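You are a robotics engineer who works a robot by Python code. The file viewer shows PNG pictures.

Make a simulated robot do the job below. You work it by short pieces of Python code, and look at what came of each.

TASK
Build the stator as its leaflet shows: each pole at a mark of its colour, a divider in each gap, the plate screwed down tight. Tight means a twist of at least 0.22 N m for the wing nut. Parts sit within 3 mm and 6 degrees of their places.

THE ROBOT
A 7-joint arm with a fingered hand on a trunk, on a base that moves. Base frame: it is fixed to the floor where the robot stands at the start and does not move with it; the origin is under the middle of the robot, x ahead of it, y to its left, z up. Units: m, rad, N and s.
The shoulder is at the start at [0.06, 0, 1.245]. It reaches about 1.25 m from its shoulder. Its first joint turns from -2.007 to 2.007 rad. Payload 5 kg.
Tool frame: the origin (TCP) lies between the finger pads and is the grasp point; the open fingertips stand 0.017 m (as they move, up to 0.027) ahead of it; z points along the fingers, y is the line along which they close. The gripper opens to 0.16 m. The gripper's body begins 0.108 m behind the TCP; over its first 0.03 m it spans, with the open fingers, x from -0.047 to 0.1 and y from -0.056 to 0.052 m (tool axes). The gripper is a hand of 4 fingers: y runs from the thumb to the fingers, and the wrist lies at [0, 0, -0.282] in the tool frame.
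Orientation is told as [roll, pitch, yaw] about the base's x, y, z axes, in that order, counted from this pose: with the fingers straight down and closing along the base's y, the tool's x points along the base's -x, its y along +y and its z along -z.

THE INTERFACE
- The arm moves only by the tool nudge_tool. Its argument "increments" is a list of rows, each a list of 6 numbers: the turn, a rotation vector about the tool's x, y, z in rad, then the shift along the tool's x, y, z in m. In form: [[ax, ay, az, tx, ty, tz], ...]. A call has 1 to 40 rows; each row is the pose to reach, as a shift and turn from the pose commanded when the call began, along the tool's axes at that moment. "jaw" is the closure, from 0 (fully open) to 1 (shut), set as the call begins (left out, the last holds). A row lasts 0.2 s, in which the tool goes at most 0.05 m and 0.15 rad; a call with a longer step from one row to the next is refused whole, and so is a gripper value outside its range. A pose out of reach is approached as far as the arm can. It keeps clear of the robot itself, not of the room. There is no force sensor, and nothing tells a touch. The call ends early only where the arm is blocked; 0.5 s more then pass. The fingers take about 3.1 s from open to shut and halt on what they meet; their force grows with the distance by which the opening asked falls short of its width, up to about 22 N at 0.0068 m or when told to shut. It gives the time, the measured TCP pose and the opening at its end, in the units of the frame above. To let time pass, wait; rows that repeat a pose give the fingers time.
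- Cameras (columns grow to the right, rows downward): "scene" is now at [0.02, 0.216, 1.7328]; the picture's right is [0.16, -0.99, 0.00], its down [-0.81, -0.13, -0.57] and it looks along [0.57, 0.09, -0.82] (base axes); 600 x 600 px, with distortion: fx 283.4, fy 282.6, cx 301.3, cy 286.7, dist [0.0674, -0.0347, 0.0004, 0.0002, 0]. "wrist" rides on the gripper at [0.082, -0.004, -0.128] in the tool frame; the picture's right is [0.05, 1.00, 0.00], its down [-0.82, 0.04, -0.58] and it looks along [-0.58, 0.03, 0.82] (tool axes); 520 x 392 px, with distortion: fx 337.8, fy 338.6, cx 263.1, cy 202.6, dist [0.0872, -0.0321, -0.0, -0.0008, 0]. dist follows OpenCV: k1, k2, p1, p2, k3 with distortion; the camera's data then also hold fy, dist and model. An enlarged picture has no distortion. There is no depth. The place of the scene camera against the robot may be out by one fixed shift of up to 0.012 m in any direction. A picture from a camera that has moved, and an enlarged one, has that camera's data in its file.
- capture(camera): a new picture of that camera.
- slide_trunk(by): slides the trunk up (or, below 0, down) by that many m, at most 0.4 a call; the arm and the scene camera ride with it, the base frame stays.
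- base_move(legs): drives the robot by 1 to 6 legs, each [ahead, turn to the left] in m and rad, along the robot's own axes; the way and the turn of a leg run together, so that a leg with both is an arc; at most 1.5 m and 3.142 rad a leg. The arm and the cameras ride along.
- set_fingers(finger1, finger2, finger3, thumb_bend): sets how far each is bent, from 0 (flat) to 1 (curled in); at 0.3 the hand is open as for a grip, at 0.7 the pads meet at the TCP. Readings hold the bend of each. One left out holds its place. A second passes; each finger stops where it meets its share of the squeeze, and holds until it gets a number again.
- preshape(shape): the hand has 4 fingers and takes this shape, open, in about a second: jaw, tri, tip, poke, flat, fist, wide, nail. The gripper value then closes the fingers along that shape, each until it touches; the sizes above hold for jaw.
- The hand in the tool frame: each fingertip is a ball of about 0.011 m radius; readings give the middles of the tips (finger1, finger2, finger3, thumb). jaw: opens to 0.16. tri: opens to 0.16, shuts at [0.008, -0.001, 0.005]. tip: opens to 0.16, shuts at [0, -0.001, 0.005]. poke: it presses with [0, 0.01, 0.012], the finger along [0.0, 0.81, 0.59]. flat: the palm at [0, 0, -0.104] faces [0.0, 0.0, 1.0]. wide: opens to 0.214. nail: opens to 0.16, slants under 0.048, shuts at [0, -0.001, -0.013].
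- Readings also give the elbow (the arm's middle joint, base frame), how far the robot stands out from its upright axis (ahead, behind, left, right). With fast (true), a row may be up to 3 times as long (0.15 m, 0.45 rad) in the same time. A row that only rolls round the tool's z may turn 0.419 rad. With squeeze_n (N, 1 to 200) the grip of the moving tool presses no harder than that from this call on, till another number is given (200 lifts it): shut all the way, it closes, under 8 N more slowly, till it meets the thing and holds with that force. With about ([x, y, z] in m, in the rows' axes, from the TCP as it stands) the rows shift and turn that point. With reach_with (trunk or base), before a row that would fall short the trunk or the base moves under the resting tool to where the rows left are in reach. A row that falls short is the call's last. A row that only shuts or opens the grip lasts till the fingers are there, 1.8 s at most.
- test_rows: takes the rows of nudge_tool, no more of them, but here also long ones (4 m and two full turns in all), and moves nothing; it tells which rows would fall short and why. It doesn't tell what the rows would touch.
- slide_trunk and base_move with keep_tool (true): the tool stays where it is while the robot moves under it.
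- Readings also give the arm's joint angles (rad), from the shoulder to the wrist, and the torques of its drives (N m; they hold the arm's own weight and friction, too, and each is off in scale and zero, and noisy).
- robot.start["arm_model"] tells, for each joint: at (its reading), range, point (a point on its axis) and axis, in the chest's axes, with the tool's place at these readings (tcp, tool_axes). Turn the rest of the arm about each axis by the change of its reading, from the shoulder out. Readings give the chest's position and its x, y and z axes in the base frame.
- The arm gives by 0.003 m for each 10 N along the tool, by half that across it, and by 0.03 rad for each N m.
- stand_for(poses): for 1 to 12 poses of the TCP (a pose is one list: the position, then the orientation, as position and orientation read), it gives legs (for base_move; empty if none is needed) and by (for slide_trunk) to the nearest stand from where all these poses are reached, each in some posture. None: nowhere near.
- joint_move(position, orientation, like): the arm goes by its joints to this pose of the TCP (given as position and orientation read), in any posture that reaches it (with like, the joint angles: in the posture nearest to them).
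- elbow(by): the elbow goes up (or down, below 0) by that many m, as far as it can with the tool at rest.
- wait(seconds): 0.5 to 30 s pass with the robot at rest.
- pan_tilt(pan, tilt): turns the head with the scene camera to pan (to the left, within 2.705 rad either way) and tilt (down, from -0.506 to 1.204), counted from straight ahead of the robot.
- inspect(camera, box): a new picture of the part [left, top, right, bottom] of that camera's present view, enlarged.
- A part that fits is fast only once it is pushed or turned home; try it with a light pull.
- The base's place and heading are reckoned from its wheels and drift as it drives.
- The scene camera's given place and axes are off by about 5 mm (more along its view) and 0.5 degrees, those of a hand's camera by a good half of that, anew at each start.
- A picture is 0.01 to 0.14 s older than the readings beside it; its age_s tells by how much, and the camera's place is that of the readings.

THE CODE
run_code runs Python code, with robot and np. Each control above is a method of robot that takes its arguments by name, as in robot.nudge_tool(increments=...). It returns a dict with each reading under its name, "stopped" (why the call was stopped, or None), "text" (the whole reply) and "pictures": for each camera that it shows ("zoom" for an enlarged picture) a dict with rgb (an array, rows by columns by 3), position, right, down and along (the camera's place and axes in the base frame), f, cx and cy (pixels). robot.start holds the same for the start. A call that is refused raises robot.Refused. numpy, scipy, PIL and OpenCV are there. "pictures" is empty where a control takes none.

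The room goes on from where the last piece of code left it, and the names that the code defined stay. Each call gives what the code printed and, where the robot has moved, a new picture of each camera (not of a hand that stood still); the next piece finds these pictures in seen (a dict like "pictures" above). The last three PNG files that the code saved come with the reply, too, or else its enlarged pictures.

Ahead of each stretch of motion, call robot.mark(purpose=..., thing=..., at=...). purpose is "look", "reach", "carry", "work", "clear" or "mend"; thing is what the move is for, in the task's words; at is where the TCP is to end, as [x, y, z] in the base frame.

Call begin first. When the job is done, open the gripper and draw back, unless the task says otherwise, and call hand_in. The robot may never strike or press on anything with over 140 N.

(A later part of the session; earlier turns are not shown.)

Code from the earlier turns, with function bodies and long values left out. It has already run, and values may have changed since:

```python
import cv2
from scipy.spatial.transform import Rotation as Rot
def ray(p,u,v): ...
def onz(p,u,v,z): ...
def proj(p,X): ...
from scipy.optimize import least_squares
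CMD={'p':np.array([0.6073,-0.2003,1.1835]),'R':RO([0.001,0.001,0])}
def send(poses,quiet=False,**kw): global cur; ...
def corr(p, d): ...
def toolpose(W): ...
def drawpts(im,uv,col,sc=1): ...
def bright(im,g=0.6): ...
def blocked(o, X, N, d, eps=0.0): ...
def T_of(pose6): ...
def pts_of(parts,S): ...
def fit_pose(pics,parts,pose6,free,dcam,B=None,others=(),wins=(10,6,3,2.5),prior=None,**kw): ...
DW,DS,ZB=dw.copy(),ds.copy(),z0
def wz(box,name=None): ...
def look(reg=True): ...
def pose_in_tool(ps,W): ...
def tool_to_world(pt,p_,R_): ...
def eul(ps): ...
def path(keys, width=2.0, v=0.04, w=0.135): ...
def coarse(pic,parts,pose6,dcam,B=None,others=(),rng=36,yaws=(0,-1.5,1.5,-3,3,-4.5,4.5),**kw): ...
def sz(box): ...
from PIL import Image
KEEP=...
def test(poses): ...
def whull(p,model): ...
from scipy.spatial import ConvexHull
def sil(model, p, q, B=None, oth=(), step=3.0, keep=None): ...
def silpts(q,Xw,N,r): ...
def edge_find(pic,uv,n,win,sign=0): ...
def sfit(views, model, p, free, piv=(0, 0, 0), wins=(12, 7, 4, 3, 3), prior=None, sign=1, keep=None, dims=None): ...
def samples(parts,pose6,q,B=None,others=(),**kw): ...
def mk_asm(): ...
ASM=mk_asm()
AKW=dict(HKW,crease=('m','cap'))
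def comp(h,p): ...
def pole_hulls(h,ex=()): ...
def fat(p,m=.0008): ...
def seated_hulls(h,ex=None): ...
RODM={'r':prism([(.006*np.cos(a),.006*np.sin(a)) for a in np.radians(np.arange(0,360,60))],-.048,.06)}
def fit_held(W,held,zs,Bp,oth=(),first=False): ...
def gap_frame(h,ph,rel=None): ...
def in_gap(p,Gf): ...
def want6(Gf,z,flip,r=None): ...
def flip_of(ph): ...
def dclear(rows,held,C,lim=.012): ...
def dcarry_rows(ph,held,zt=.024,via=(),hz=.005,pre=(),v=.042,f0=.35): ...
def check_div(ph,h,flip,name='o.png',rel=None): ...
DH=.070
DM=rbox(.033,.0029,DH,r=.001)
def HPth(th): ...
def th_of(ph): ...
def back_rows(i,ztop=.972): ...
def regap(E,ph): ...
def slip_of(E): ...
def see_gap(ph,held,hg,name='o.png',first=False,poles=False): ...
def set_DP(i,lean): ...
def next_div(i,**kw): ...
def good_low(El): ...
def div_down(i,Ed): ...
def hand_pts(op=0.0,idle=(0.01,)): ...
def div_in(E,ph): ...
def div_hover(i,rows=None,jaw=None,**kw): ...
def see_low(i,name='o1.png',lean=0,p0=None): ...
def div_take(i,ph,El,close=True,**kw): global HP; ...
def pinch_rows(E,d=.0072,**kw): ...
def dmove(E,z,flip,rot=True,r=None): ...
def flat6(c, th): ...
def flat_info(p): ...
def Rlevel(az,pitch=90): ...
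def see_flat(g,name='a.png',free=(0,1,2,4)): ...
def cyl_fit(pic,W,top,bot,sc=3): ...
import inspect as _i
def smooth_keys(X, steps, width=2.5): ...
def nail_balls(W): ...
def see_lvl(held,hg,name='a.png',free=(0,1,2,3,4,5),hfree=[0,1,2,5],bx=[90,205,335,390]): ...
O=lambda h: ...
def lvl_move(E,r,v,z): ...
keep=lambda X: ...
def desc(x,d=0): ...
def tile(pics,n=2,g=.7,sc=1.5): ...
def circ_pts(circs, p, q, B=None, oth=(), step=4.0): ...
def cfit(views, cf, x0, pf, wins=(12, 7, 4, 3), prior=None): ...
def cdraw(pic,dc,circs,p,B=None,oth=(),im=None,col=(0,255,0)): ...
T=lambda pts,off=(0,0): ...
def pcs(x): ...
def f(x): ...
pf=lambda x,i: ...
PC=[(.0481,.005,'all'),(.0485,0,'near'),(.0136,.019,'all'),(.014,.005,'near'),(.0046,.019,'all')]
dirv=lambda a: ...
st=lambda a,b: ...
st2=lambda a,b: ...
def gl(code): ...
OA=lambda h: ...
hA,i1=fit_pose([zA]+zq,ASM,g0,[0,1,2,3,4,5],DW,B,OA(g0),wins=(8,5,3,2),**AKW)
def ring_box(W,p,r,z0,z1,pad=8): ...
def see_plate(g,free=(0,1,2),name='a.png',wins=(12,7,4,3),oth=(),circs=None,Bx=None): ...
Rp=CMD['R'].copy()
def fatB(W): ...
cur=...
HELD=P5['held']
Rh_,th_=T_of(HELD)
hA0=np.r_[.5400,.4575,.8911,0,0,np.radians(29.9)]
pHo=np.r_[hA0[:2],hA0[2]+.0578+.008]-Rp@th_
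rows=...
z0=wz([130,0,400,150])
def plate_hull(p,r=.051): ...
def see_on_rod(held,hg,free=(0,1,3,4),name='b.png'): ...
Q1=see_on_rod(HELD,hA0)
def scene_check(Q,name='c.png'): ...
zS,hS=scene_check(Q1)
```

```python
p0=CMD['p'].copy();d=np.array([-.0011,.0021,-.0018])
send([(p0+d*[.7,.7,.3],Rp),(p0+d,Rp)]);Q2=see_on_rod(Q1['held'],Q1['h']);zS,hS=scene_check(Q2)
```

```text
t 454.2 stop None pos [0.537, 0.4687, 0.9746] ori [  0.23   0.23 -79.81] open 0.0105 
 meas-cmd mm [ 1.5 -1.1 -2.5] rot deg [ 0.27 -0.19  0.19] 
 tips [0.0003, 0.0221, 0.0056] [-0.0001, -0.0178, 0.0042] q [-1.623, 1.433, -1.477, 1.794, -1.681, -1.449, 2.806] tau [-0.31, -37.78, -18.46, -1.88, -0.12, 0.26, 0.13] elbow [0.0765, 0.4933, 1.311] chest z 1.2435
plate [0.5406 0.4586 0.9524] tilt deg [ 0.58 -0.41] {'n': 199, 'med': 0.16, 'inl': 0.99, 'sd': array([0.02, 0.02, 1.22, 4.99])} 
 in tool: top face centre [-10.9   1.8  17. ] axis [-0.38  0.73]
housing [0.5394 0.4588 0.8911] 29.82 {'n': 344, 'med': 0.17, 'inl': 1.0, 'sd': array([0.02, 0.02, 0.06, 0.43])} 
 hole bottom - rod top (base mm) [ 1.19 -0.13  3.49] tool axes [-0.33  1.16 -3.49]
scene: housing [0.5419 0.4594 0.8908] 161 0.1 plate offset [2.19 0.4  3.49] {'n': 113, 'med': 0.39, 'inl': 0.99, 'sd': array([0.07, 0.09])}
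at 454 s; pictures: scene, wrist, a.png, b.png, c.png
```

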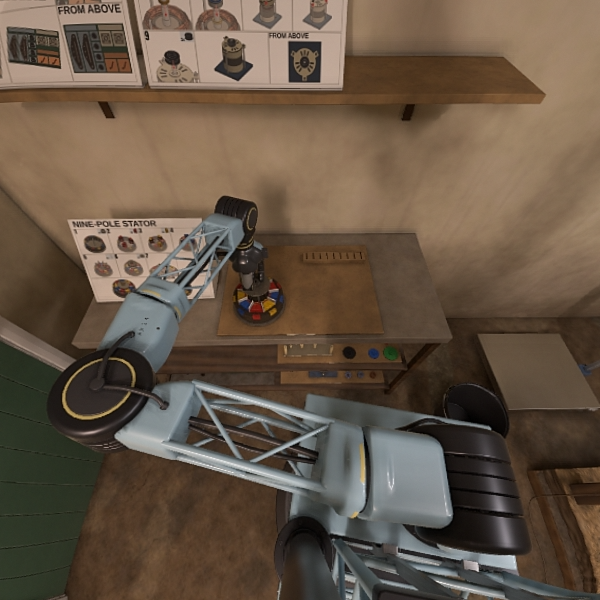

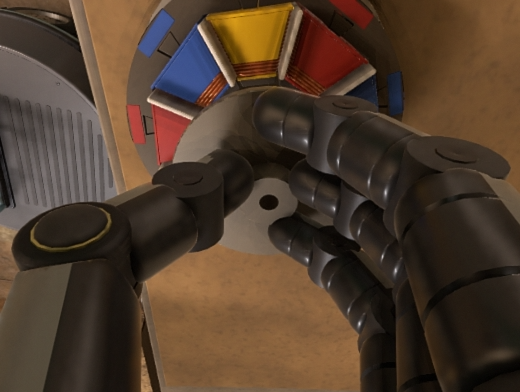

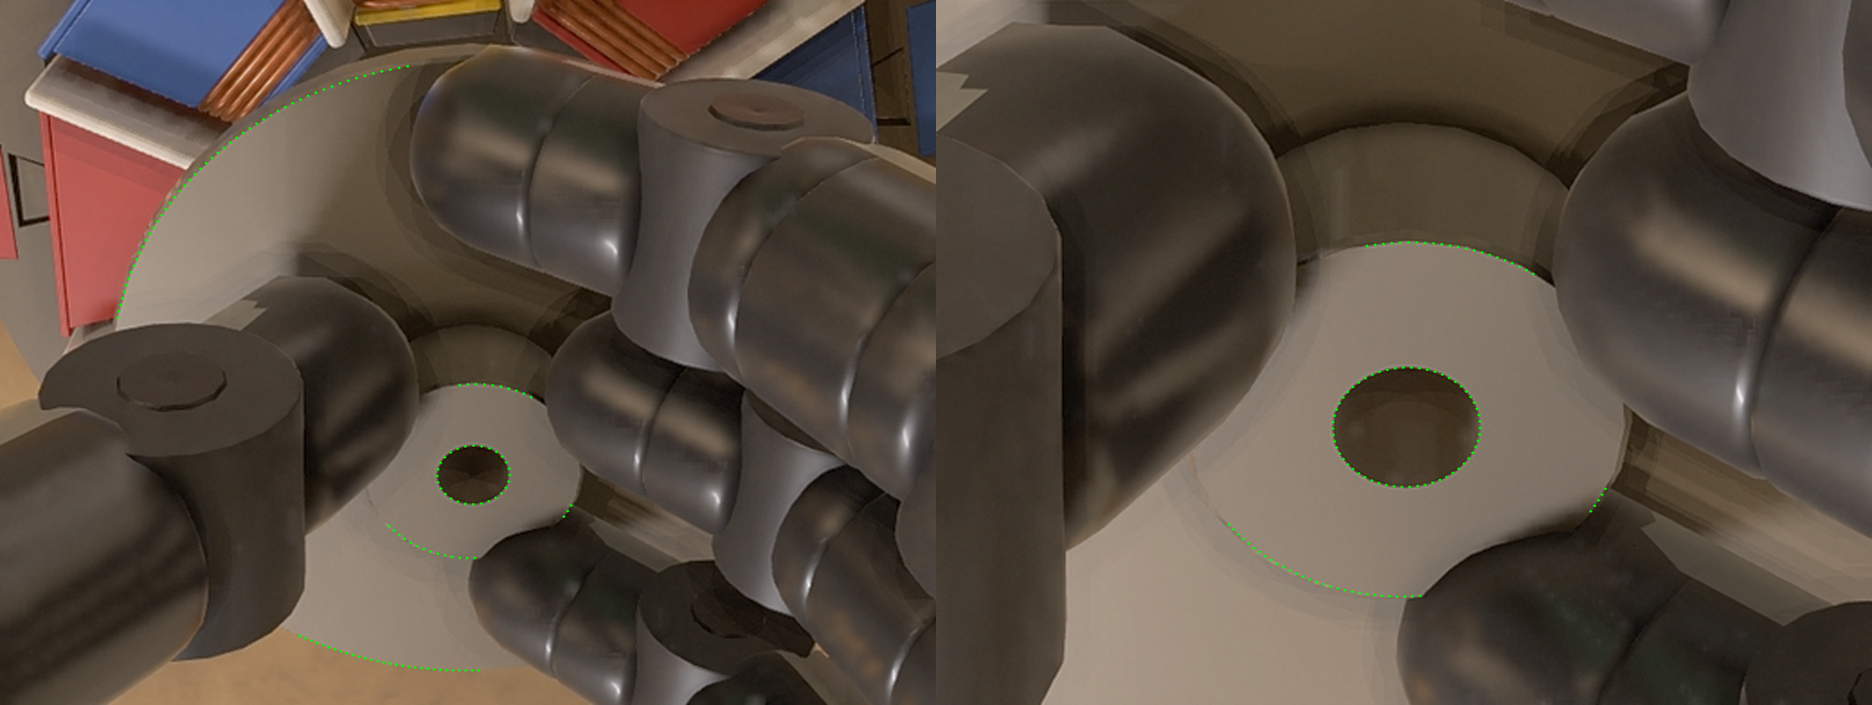

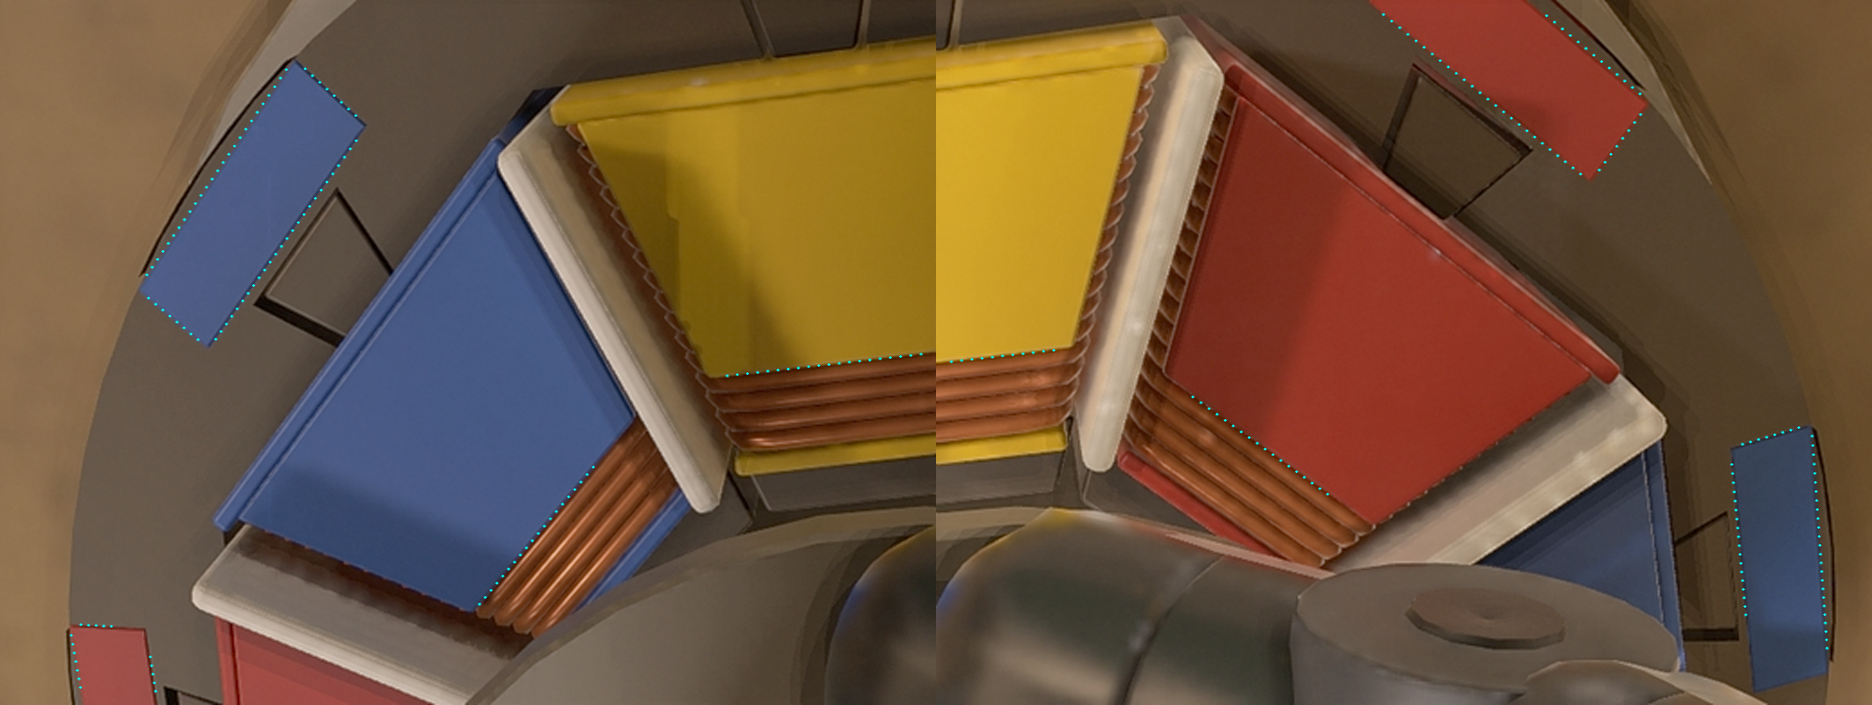

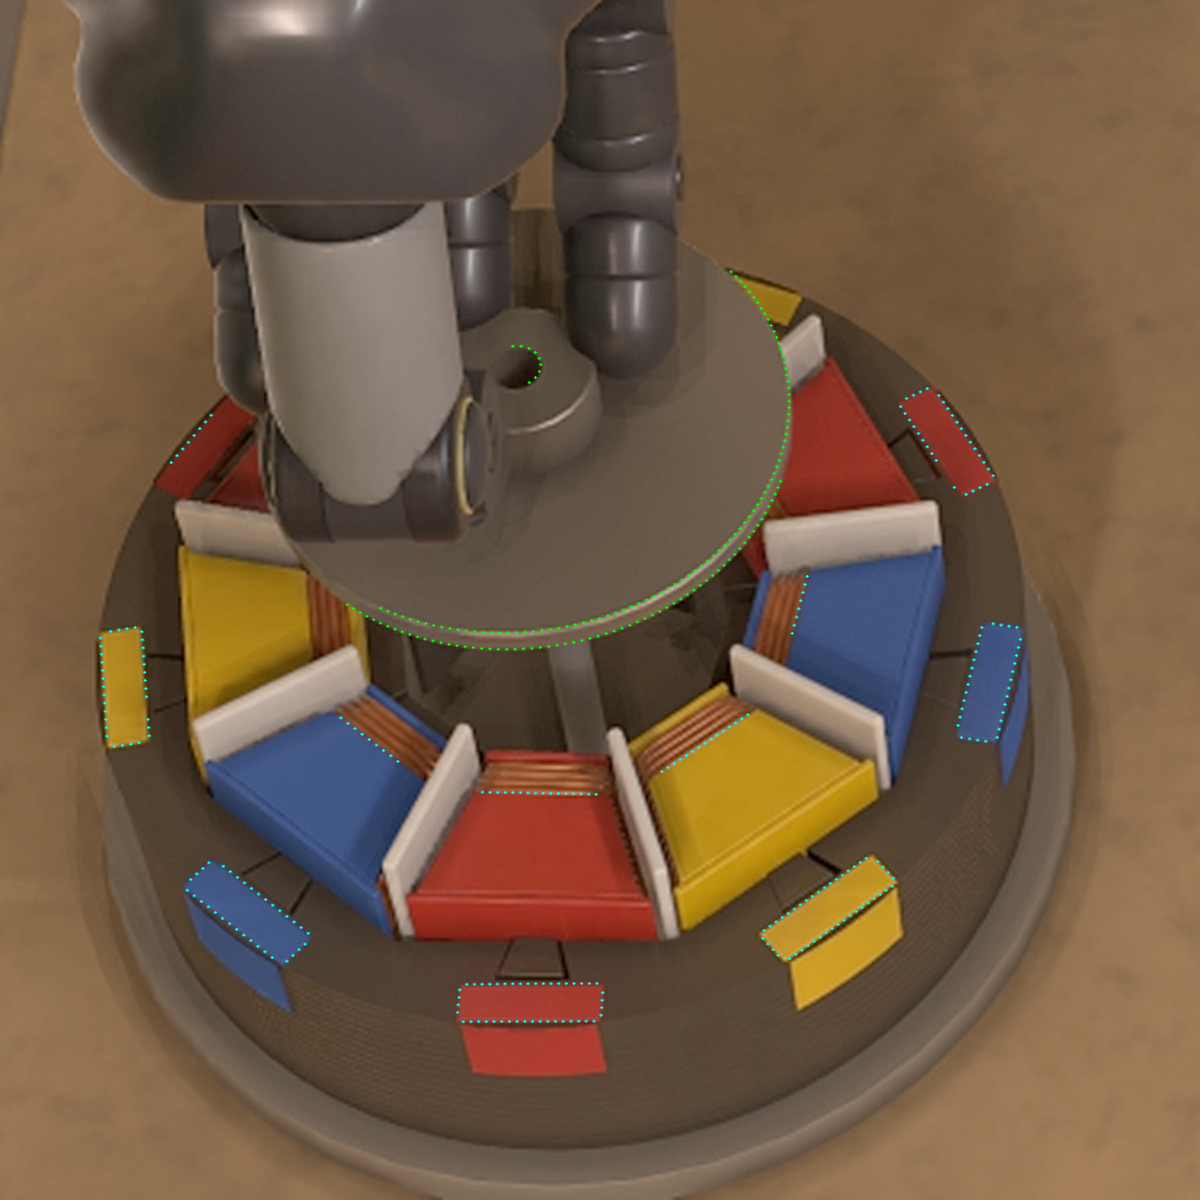

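```python
p0=CMD['p'].copy();d=np.array([-.001,0,-.0085])
send([(p0+d*[1,1,f_],Rp) for f_ in(.08,.3,.55,.8,1)]);print(cur['fingertips']);Q3=see_on_rod(Q2['held'],Q2['h'])
```

```text
t 456.1 stop None pos [0.535, 0.4702, 0.9683] ori [  0.29   0.06 -79.93] open 0.0099 
 meas-cmd mm [ 0.5  0.4 -0.3] rot deg [ 0.11 -0.27  0.07] 
 tips [-0.0006, 0.0222, 0.0059] [-0.0001, -0.0178, 0.0042] q [-1.628, 1.44, -1.468, 1.796, -1.674, -1.438, 2.81] tau [-2.86, -39.03, -17.76, -2.57, 0.57, -0.57, 0.13] elbow [0.0753, 0.4971, 1.3042] chest z 1.2435
[[0.0303, 0.004, 0.0036], [-0.0006, 0.0222, 0.0059], [-0.0301, 0.0138, 0.0059], [-0.0001, -0.0178, 0.0042]]
plate [0.5397 0.4591 0.9445] tilt deg [-0.78  0.28] {'n': 207, 'med': 0.17, 'inl': 1.0, 'sd': array([0.02, 0.02, 1.26, 4.02])} 
 in tool: top face centre [-11.2   2.   17. ] axis [ 0.44 -0.4 ]
housing [0.54   0.4583 0.8911] 29.84 {'n': 297, 'med': 0.17, 'inl': 0.99, 'sd': array([0.02, 0.02, 0.06, 0.48])} 
 hole bottom - rod top (base mm) [-0.34  0.77 -4.41] tool axes [ 0.82 -0.23  4.41]
at 456 s; pictures: scene, wrist, a.png, b.png
```

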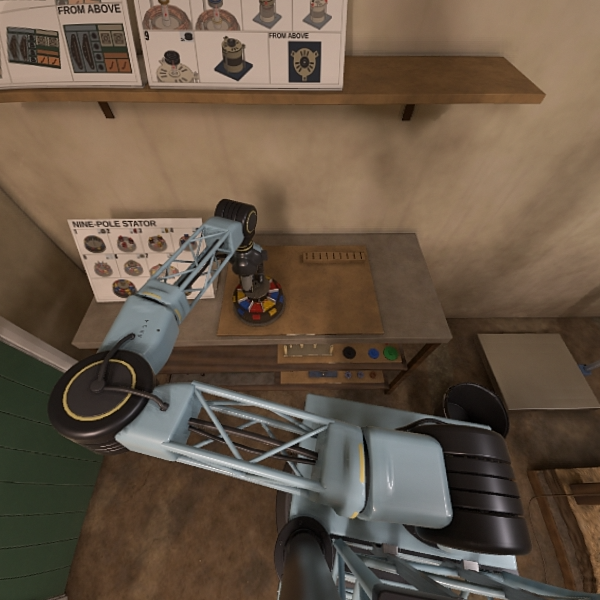

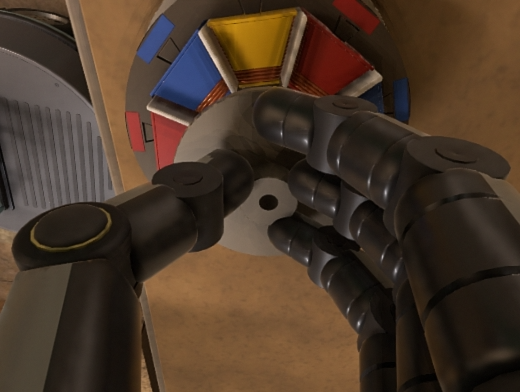

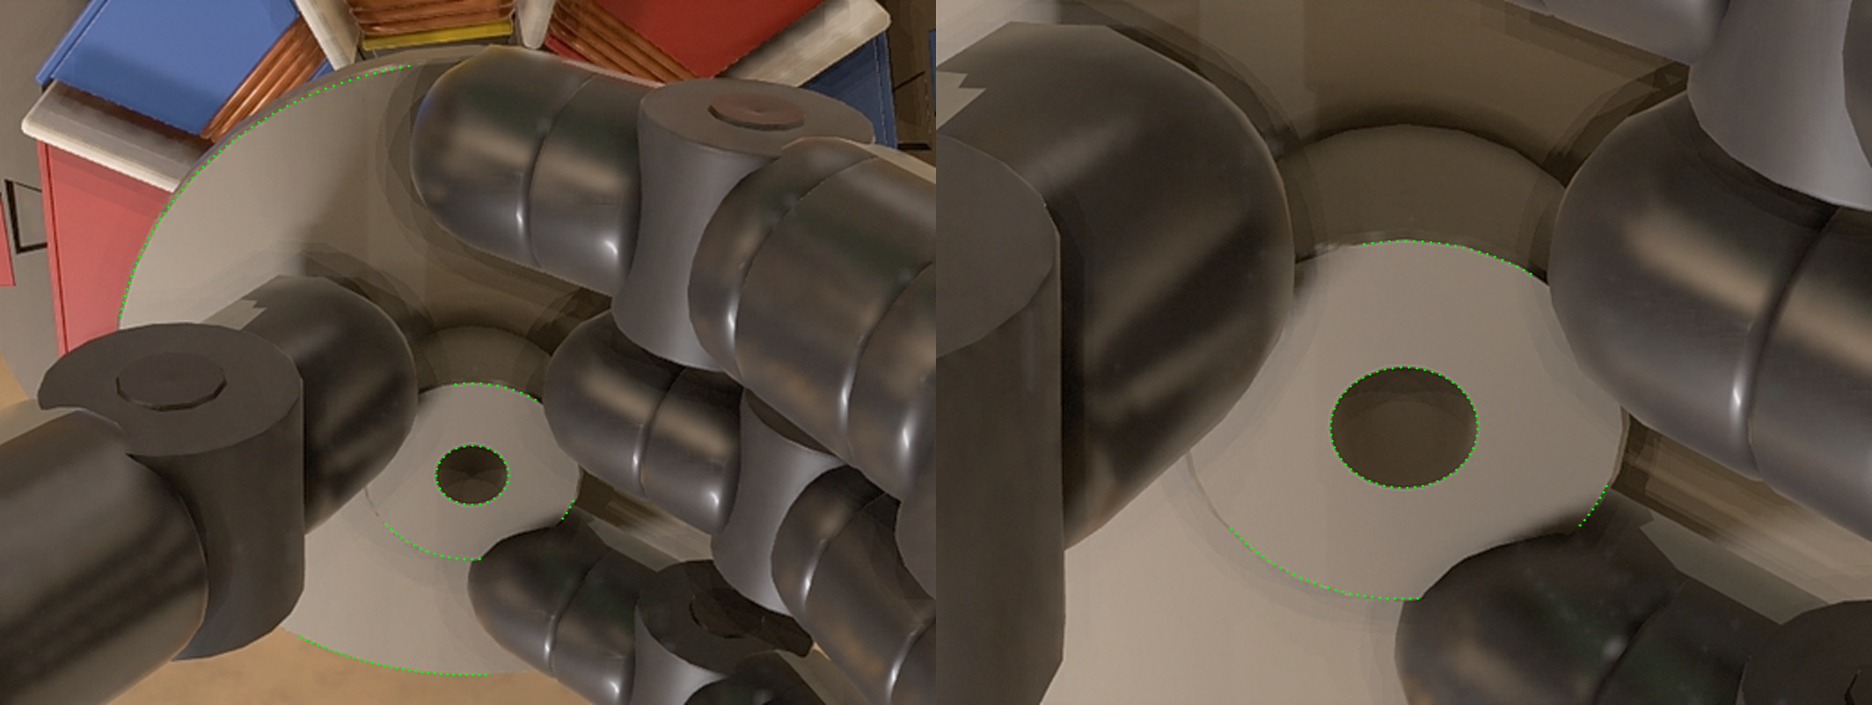

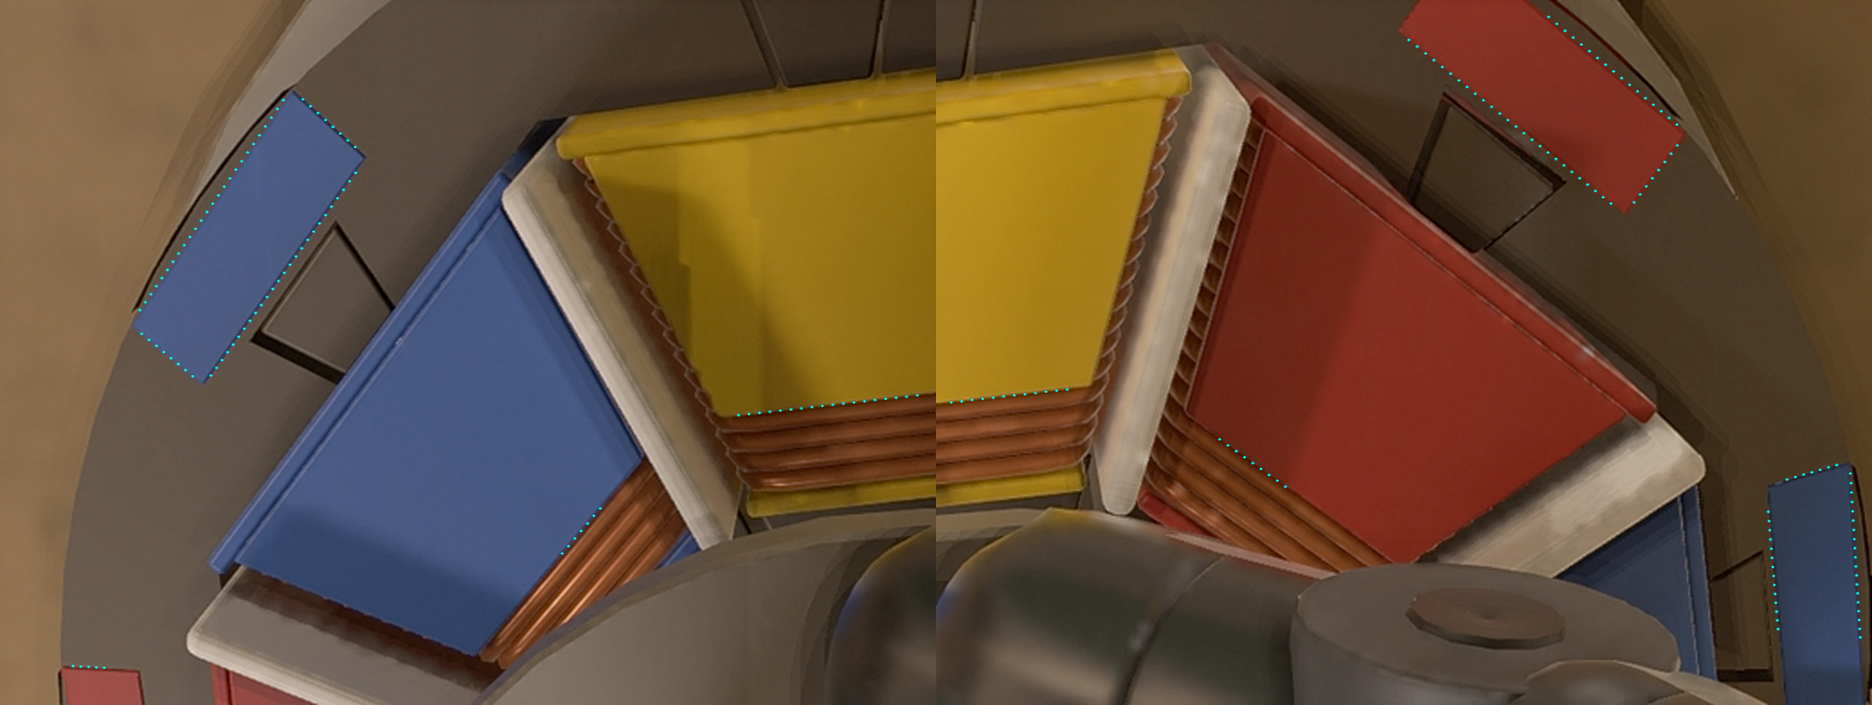

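```python
p0=CMD['p'].copy();d=np.array([.0003,-.0009,-.0305])
send([(p0+d*[1,1,f_],Rp) for f_ in(.04,.14,.28,.44,.6,.75,.87,.95,1)]);print(cur['fingertips']);Q4=see_on_rod(Q3['held'],Q3['h'],free=(0,1,2,3,4))
print('underside over rim',(Q4['p'][2]-Q4['h'][2])*1000)
```

```text
t 458.3 stop None pos [0.5355, 0.4687, 0.9384] ori [  0.17   0.11 -79.81] open 0.0098 
 meas-cmd mm [ 0.7 -0.2  0.3] rot deg [ 0.14 -0.15  0.19] 
 tips [-0.0006, 0.0222, 0.0059] [-0.0001, -0.0178, 0.0042] q [-1.623, 1.478, -1.436, 1.798, -1.628, -1.417, 2.8] tau [-0.62, -38.31, -17.49, -0.75, -0.07, 0.02, 0.02] elbow [0.0769, 0.4985, 1.2851] chest z 1.2449
[[0.0303, 0.004, 0.0036], [-0.0006, 0.0222, 0.0059], [-0.0301, 0.0138, 0.0059], [-0.0001, -0.0178, 0.0042]]
plate [0.5398 0.4577 0.9133] tilt deg [-0.75 -1.17] {'n': 175, 'med': 0.16, 'inl': 0.98, 'sd': array([0.03, 0.09, 0.15, 1.42, 4.35])} 
 in tool: top face centre [-10.9   2.1  17.3] axis [-0.93 -0.72]
housing [0.5402 0.4579 0.89  ] 29.78 {'n': 205, 'med': 0.08, 'inl': 1.0, 'sd': array([0.02, 0.02, 0.06, 0.38])} 
 hole bottom - rod top (base mm) [ -0.38  -0.2  -34.54] tool axes [-0.18 -0.55 34.54]
underside over rim 23.258561393791013
at 458 s; pictures: scene, wrist, a.png, b.png
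```

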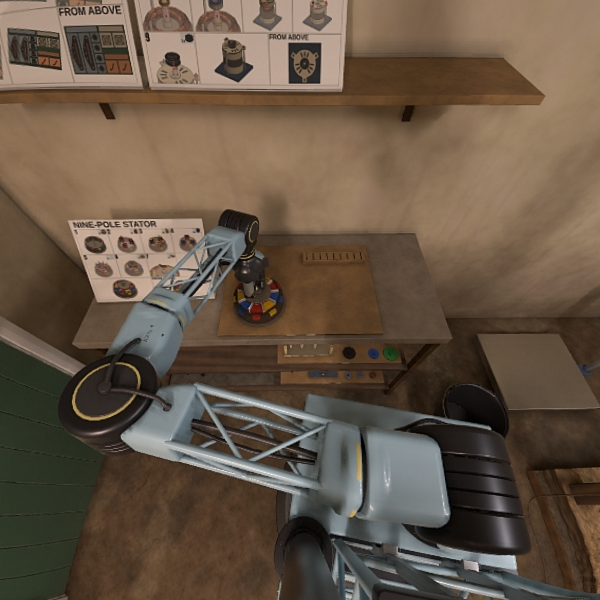

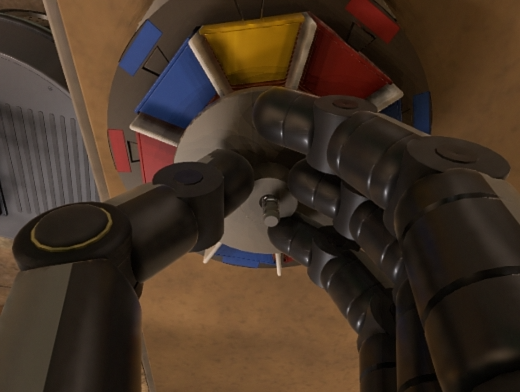

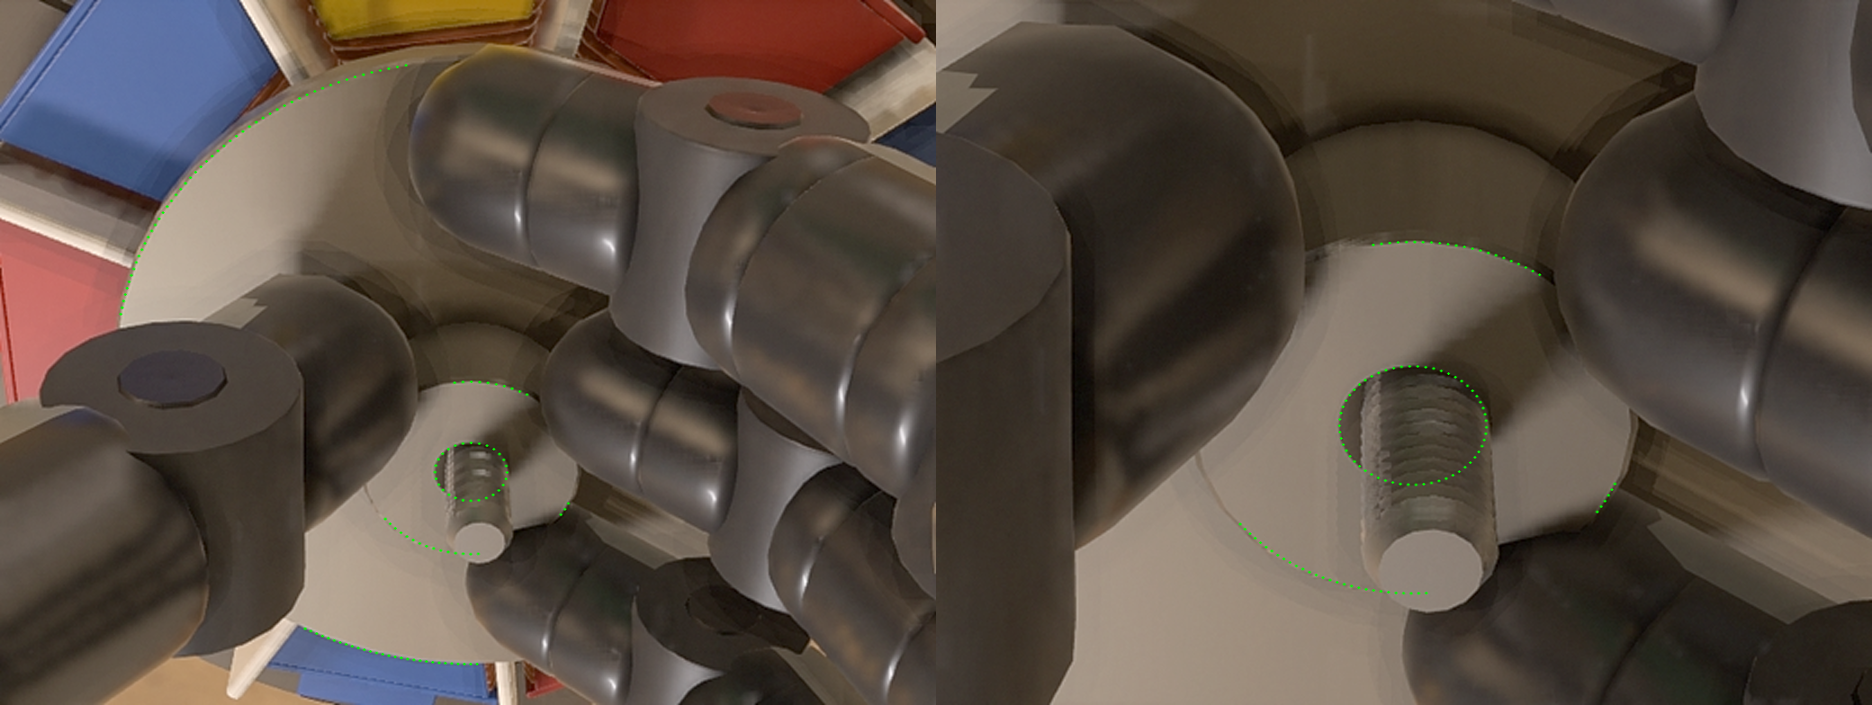

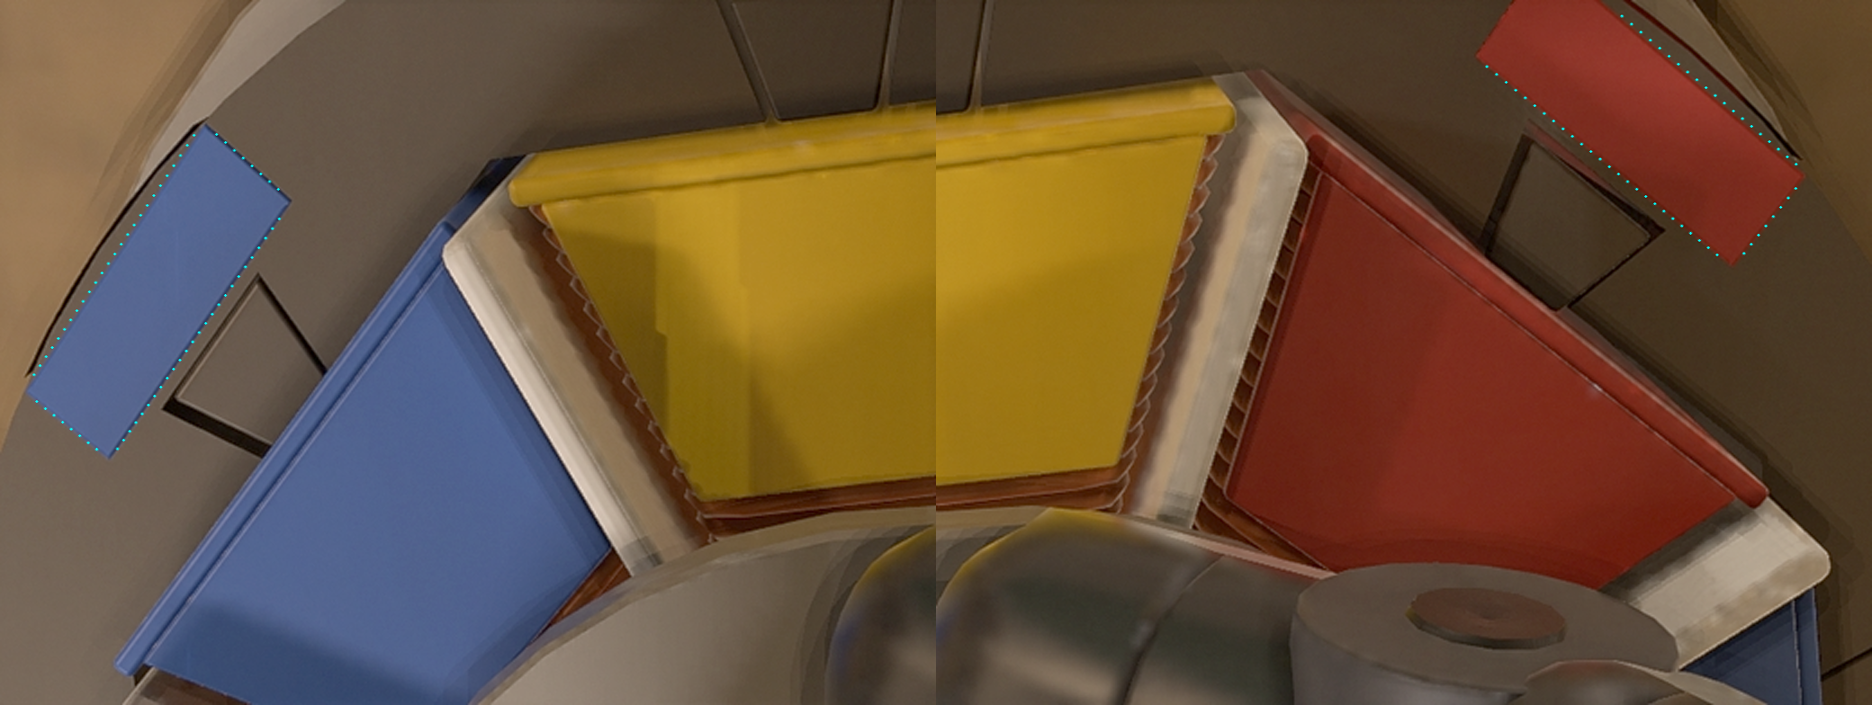

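```python
def nut_parts(x):
    Rb,Hb,rh,Rw,z1,z2,r3,z0,tw=x;rr=.0006;a=np.arange(32)*np.pi/16
    body=(np.vstack([np.c_[(Rb-rr)*np.cos(a),(Rb-rr)*np.sin(a),z+0*a] for z in(rr,Hb-rr)]),rr)
    def wing(s):
        r=.0009;pl=[(Rb-.0012,z0+r),(Rw-r,z1+r*.6),(Rw-r,z2-.0030),(Rw-.0030,z2-r),(r3+r*.5,z2-r),(Rb-.0006,Hb-.0006)]
        return np.array([[s*u,y*(tw/2-r),z] for u,z in pl for y in(-1,1)]),r
    return [body,wing(1),wing(-1)]
def hull_of(m,p,grow=0.):
    R,t=T_of(p);E=ConvexHull(m[0]@R.T+t).equations;return (E[:,:3],-E[:,3]+m[1]+grow)
def nut_samples(x,p,q,B=None,oth=(),step=4.,hole=True):
    ms=nut_parts(x);Hs=[hull_of(m,p) for m in ms];out=[];R,t=T_of(p)
    for k,m in enumerate(ms):
        X,N,u=sil(m,p,q,B,oth,step=step)
        if not len(X): continue
        # keep only the outline of the whole nut
        ok=np.ones(len(X),bool);uu=u+N*3;dirs=np.array([ray(q,a,b)[1] for a,b in uu]);far=q['position']+dirs/np.linalg.norm(dirs,axis=1)[:,None]*2
        for j,(Nw,d) in enumerate(Hs):
            if j!=k: ok&=~blocked(q['position'],far,Nw,d)
        # barycentric weights, so that the points follow the sizes
        C=m[0]
        for Xi,Ni,ui in zip(X[ok],N[ok],u[ok]): out.append((k,Xi,Ni,ui))
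    return out,Hs
def nut_fit(views,x,poses,free,dimfree=(),wins=(12,7,4,3),prior=None,piv=(0,0,.012),shared=False):
    x=np.array(x,float);free=list(free);dimfree=list(dimfree);nf=len(free);piv=np.array(piv);npz=1 if shared else len(views)
    def mk(y,i):
        i=0 if shared else i;d=np.zeros(6);d[free]=y[i*nf:(i+1)*nf];R,t=T_of(poses[i]);G=Rot.from_rotvec(d[3:]).as_matrix();pv=R@piv;return np.r_[t+d[:3]+pv-G@pv,Rot.from_matrix(G@R).as_rotvec()]
    def dims(y): z=x.copy();z[dimfree]+=y[nf*npz:];return z
    y=np.zeros(nf*npz+len(dimfree))
    for win in wins:
        D=[];xd=dims(y);ms=nut_parts(xd)
        for i,(pic,dc,B,oth) in enumerate(views):
            q=corr(pic,dc);S_,Hs=nut_samples(xd,mk(y,i),q,B,oth)
            kh,ah,uh,Nh=circ_pts([(xd[2],xd[1]-.0004,'all')],mk(y,i),q,B,list(oth)+Hs[1:]) if pic.get('hole',True) else ([],[],[],[])
            if len(S_)>3:
                uv,ok,w=edge_find(pic,np.array([s[3] for s in S_]),np.array([s[2] for s in S_]),win,0);S2=[s for s,o in zip(S_,ok) if o];Wt=[]
                for k,Xi,Ni,ui in S2:
                    C=ms[k][0];A=C[:,None];Bv=C[None]-A;L=np.maximum((Bv**2).sum(2),1e-14);tt=np.clip(((Xi-A)*Bv).sum(2)/L,0,1);dd=np.linalg.norm(A+Bv*tt[...,None]-Xi,axis=2);a,b=np.unravel_index(dd.argmin(),dd.shape);Wt.append((k,a,b,tt[a,b]))
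                D.append(('s',i,q,Wt,np.array([s[2] for s in S2]),uv[ok],w[ok]))
            if len(kh)>3: uv,ok,w=edge_find(pic,uh,Nh,win,0);D.append(('h',i,q,ah[ok],Nh[ok],uv[ok],w[ok]*.7))
        def f(y):
            xd=dims(y);ms=nut_parts(xd);r=[]
            for kind,i,q,Wt,N,uv,w in D:
                R,t=T_of(mk(y,i))
                if kind=='s':
                    X=np.array([ms[k][0][a]*(1-s)+ms[k][0][b]*s for k,a,b,s in Wt]);u=silpts(q,X@R.T+t,N,np.array([ms[k][1] for k,*_ in Wt]))
                else: u=proj(q,np.c_[xd[2]*np.cos(Wt),xd[2]*np.sin(Wt),xd[1]-.0004+0*Wt]@R.T+t)
                r.append(((u-uv)*N).sum(1)*w)
            r=np.concatenate(r);return r if prior is None else np.r_[r,y/np.array(prior)]
        s=least_squares(f,y,loss='cauchy',f_scale=max(.7,win/4),x_scale=.001);y=s.x
    r=s.fun;return [mk(y,i) for i in range(len(views))],dims(y),dict(n=len(r),med=round(float(np.median(np.abs(r))),2),inl=round(float((np.abs(r)<1.2).mean()),2),sd=np.round(np.sqrt(np.diag(np.linalg.pinv(s.jac.T@s.jac)))*1000,2))
def nut_draw(pic,dc,x,p,B=None,oth=(),im=None):
    if im is None: im=cv2.resize(bright(pic['rgb'],.7),None,fx=2,fy=2,interpolation=cv2.INTER_CUBIC)
    q=corr(pic,dc);S_,Hs=nut_samples(x,p,q,B,oth);drawpts(im,[s[3] for s in S_],(0,255,0),2);drawpts(im,circ_pts([(x[2],x[1]-.0004,'all')],p,q,B,list(oth)+Hs[1:])[2],(0,255,255),2);return im
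na,nb,nc=KEEP['lvl']['nut'],KEEP['alldiv']['nut'],KEEP['B2hover']['z'][2]
h2=lambda u,v:((u+.5)/2-.5,(v+.5)/2-.5)
for z,uv in((na,h2(468,360)),(nb,h2(515,390)),(nc,((932-624+.5)/1.2-.5,(1188-940+.5)/1.2-.5))): print([onz(corr(z,DW),*uv,ZB+hh).round(4) for hh in(.010,.012)])
for z,uvs in((na,[h2(275,252),h2(650,256)]),(nb,[h2(455,165),h2(700,440)])): P=np.array([onz(corr(z,DW),*uv,ZB+.021) for uv in uvs]);print(P.round(4),np.linalg.norm(P[0]-P[1]),np.degrees(np.arctan2(*(P[0]-P[1])[1::-1])))
```

```text
[array([0.7664, 0.5479, 0.8433]), array([0.7627, 0.5458, 0.8453])]
[array([0.7666, 0.5447, 0.8433]), array([0.7651, 0.5428, 0.8453])]
[array([0.7671, 0.5477, 0.8433]), array([0.7663, 0.5427, 0.8453])]
[[0.7581 0.5617 0.8543]
 [0.7716 0.532  0.8543]] 0.03263721735073266 114.44252855394006
[[0.7588 0.558  0.8543]
 [0.7729 0.5289 0.8543]] 0.03234156872219824 115.85587253600451
at 458 s; pictures: none, as the robot has not moved
```

```python
NX0=np.array([.0085,.0105,.0042,.021,.008,.021,.0125,.002,.0036])
ps=[np.r_[.7660,.5477,ZB,0,0,np.radians(115)],np.r_[.7662,.5443,ZB,0,0,np.radians(115)],np.r_[.7669,.5465,ZB,0,0,np.radians(115)]]
V_=[(z,DW,None,()) for z in(na,nb,nc)]
ps,_,inf=nut_fit(V_,NX0,ps,(0,1,5),wins=(14,9,6));print(inf)
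ps,NX,inf=nut_fit(V_,NX0,ps,(0,1,5),dimfree=range(9),wins=(8,6,4,3,3),prior=[.005,.005,.1]*3+[.002]*9);print(np.round(NX*1000,2),inf,[np.round(np.r_[p[:2],np.degrees(p[5])],4) for p in ps])
Image.fromarray(tile([nut_draw(v[0],DW,NX,p) for v,p in zip(V_,ps)],sc=1.8)).save('a.png')
```

```text
{'n': 401, 'med': 1.16, 'inl': 0.51, 'sd': array([0.08, 0.06, 7.48, 0.04, 0.05, 3.82, 0.05, 0.17, 3.66])}
[ 9.03 10.89  4.24 20.98  8.48 20.95 12.64  2.08  4.46] {'n': 376, 'med': 0.28, 'inl': 0.94, 'sd': array([0.1 , 0.07, 5.71, 0.05, 0.06, 3.34, 0.06, 0.19, 4.97, 0.05, 0.07,
       0.06, 0.08, 0.1 , 0.08, 0.11, 0.1 , 0.13])} [array([  0.7656,   0.5474, 114.6403]), array([  0.7663,   0.5443, 115.0111]), array([  0.7677,   0.5466, 115.4883])]
at 458 s; pictures: a.png
```

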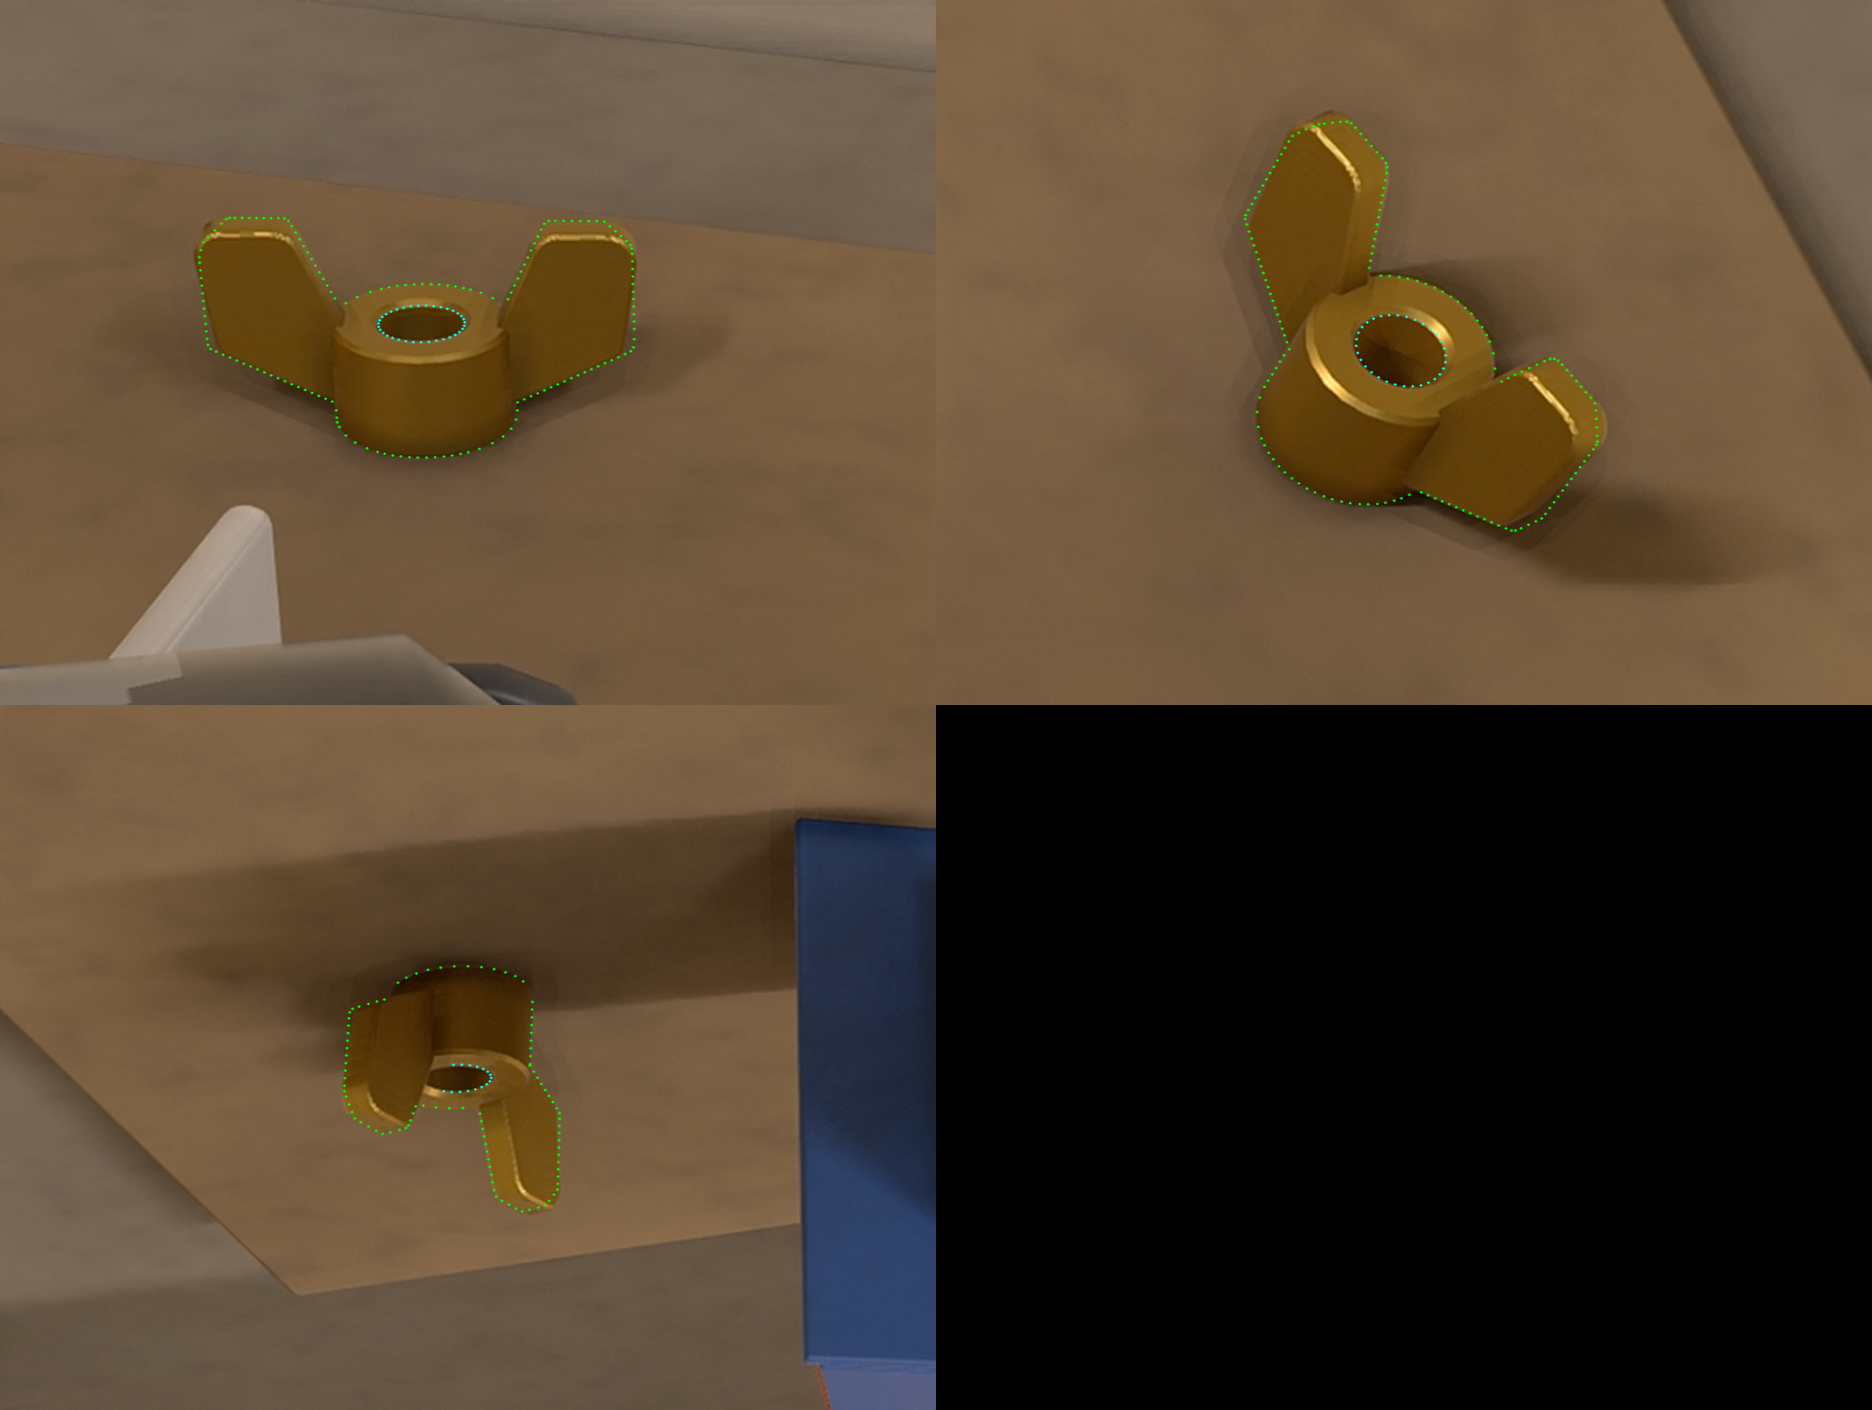

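```python
p0=CMD['p'].copy();send([(p0+[0,0,-.001],Rp)],quiet=True)
robot.mark(purpose='clear',thing='plate',at=[float(v) for v in CMD['p']+[0,0,.045]])
send([(CMD['p'].copy(),Rp)],jaw=.72);print(cur['fingertips'])
Q5=see_on_rod(pose_in_tool(Q4['p'],look(False)[0]),Q4['h'],free=(0,1,2,3,4));print('underside over rim',(Q5['p'][2]-Q5['h'][2])*1000)
NP=np.r_[.7665,.546,ZB,0,0,np.radians(115)];p0=CMD['p'].copy();pN=np.r_[NP[:2],.895]
K=[[*p0,100],[*(p0+[0,0,.035]),100],[.565,.468,.99,150],[.66,.495,.975,280],[.745,.535,.925,365],[*pN,385]]
st3=lambda a,b:max(np.linalg.norm(b[:3]-a[:3])/.022,np.radians(abs(b[3]-a[3]))/.27)
rowsN=[(x[:3],Rlevel(x[3],0)) for x in smooth_keys(K,st3,2.5)]; print(len(rowsN)); print(test(rowsN))
```

```text
t 460.6 stop None pos [0.5334, 0.4683, 0.9351] ori [  0.17   0.11 -79.81] open 0.0448 
 meas-cmd mm [-1.4 -0.6 -2. ] rot deg [ 0.14 -0.15  0.19] 
 tips [0.0001, 0.0349, 0.0055] [0.0003, -0.0343, 0.0031] q [-1.623, 1.478, -1.435, 1.799, -1.627, -1.415, 2.8] tau [-0.45, -37.69, -17.81, -1.49, -0.13, 0.35, 0.11] elbow [0.0765, 0.5011, 1.289] chest z 1.2449
[[0.0296, 0.0327, 0.0068], [0.0001, 0.0349, 0.0055], [-0.0299, 0.0337, 0.0056], [0.0003, -0.0343, 0.0031]]
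plate [0.5391 0.4592 0.9158] tilt deg [ 0.15 -0.52] {'n': 339, 'med': 0.35, 'inl': 0.96, 'sd': array([0.03, 0.07, 0.12, 1.31, 3.08])} 
 in tool: top face centre [-9.4  2.7 15.8] axis [-0.31  0.26]
housing [0.5398 0.4582 0.8929] 29.85 {'n': 205, 'med': 0.11, 'inl': 1.0, 'sd': array([0.02, 0.02, 0.05, 0.35])} 
 hole bottom - rod top (base mm) [ -0.78   1.   -34.92] tool axes [ 0.98 -0.72 34.92]
underside over rim 22.879860122539284
23
every row is in reach
at 461 s; pictures: scene, wrist, a.png, b.png
```

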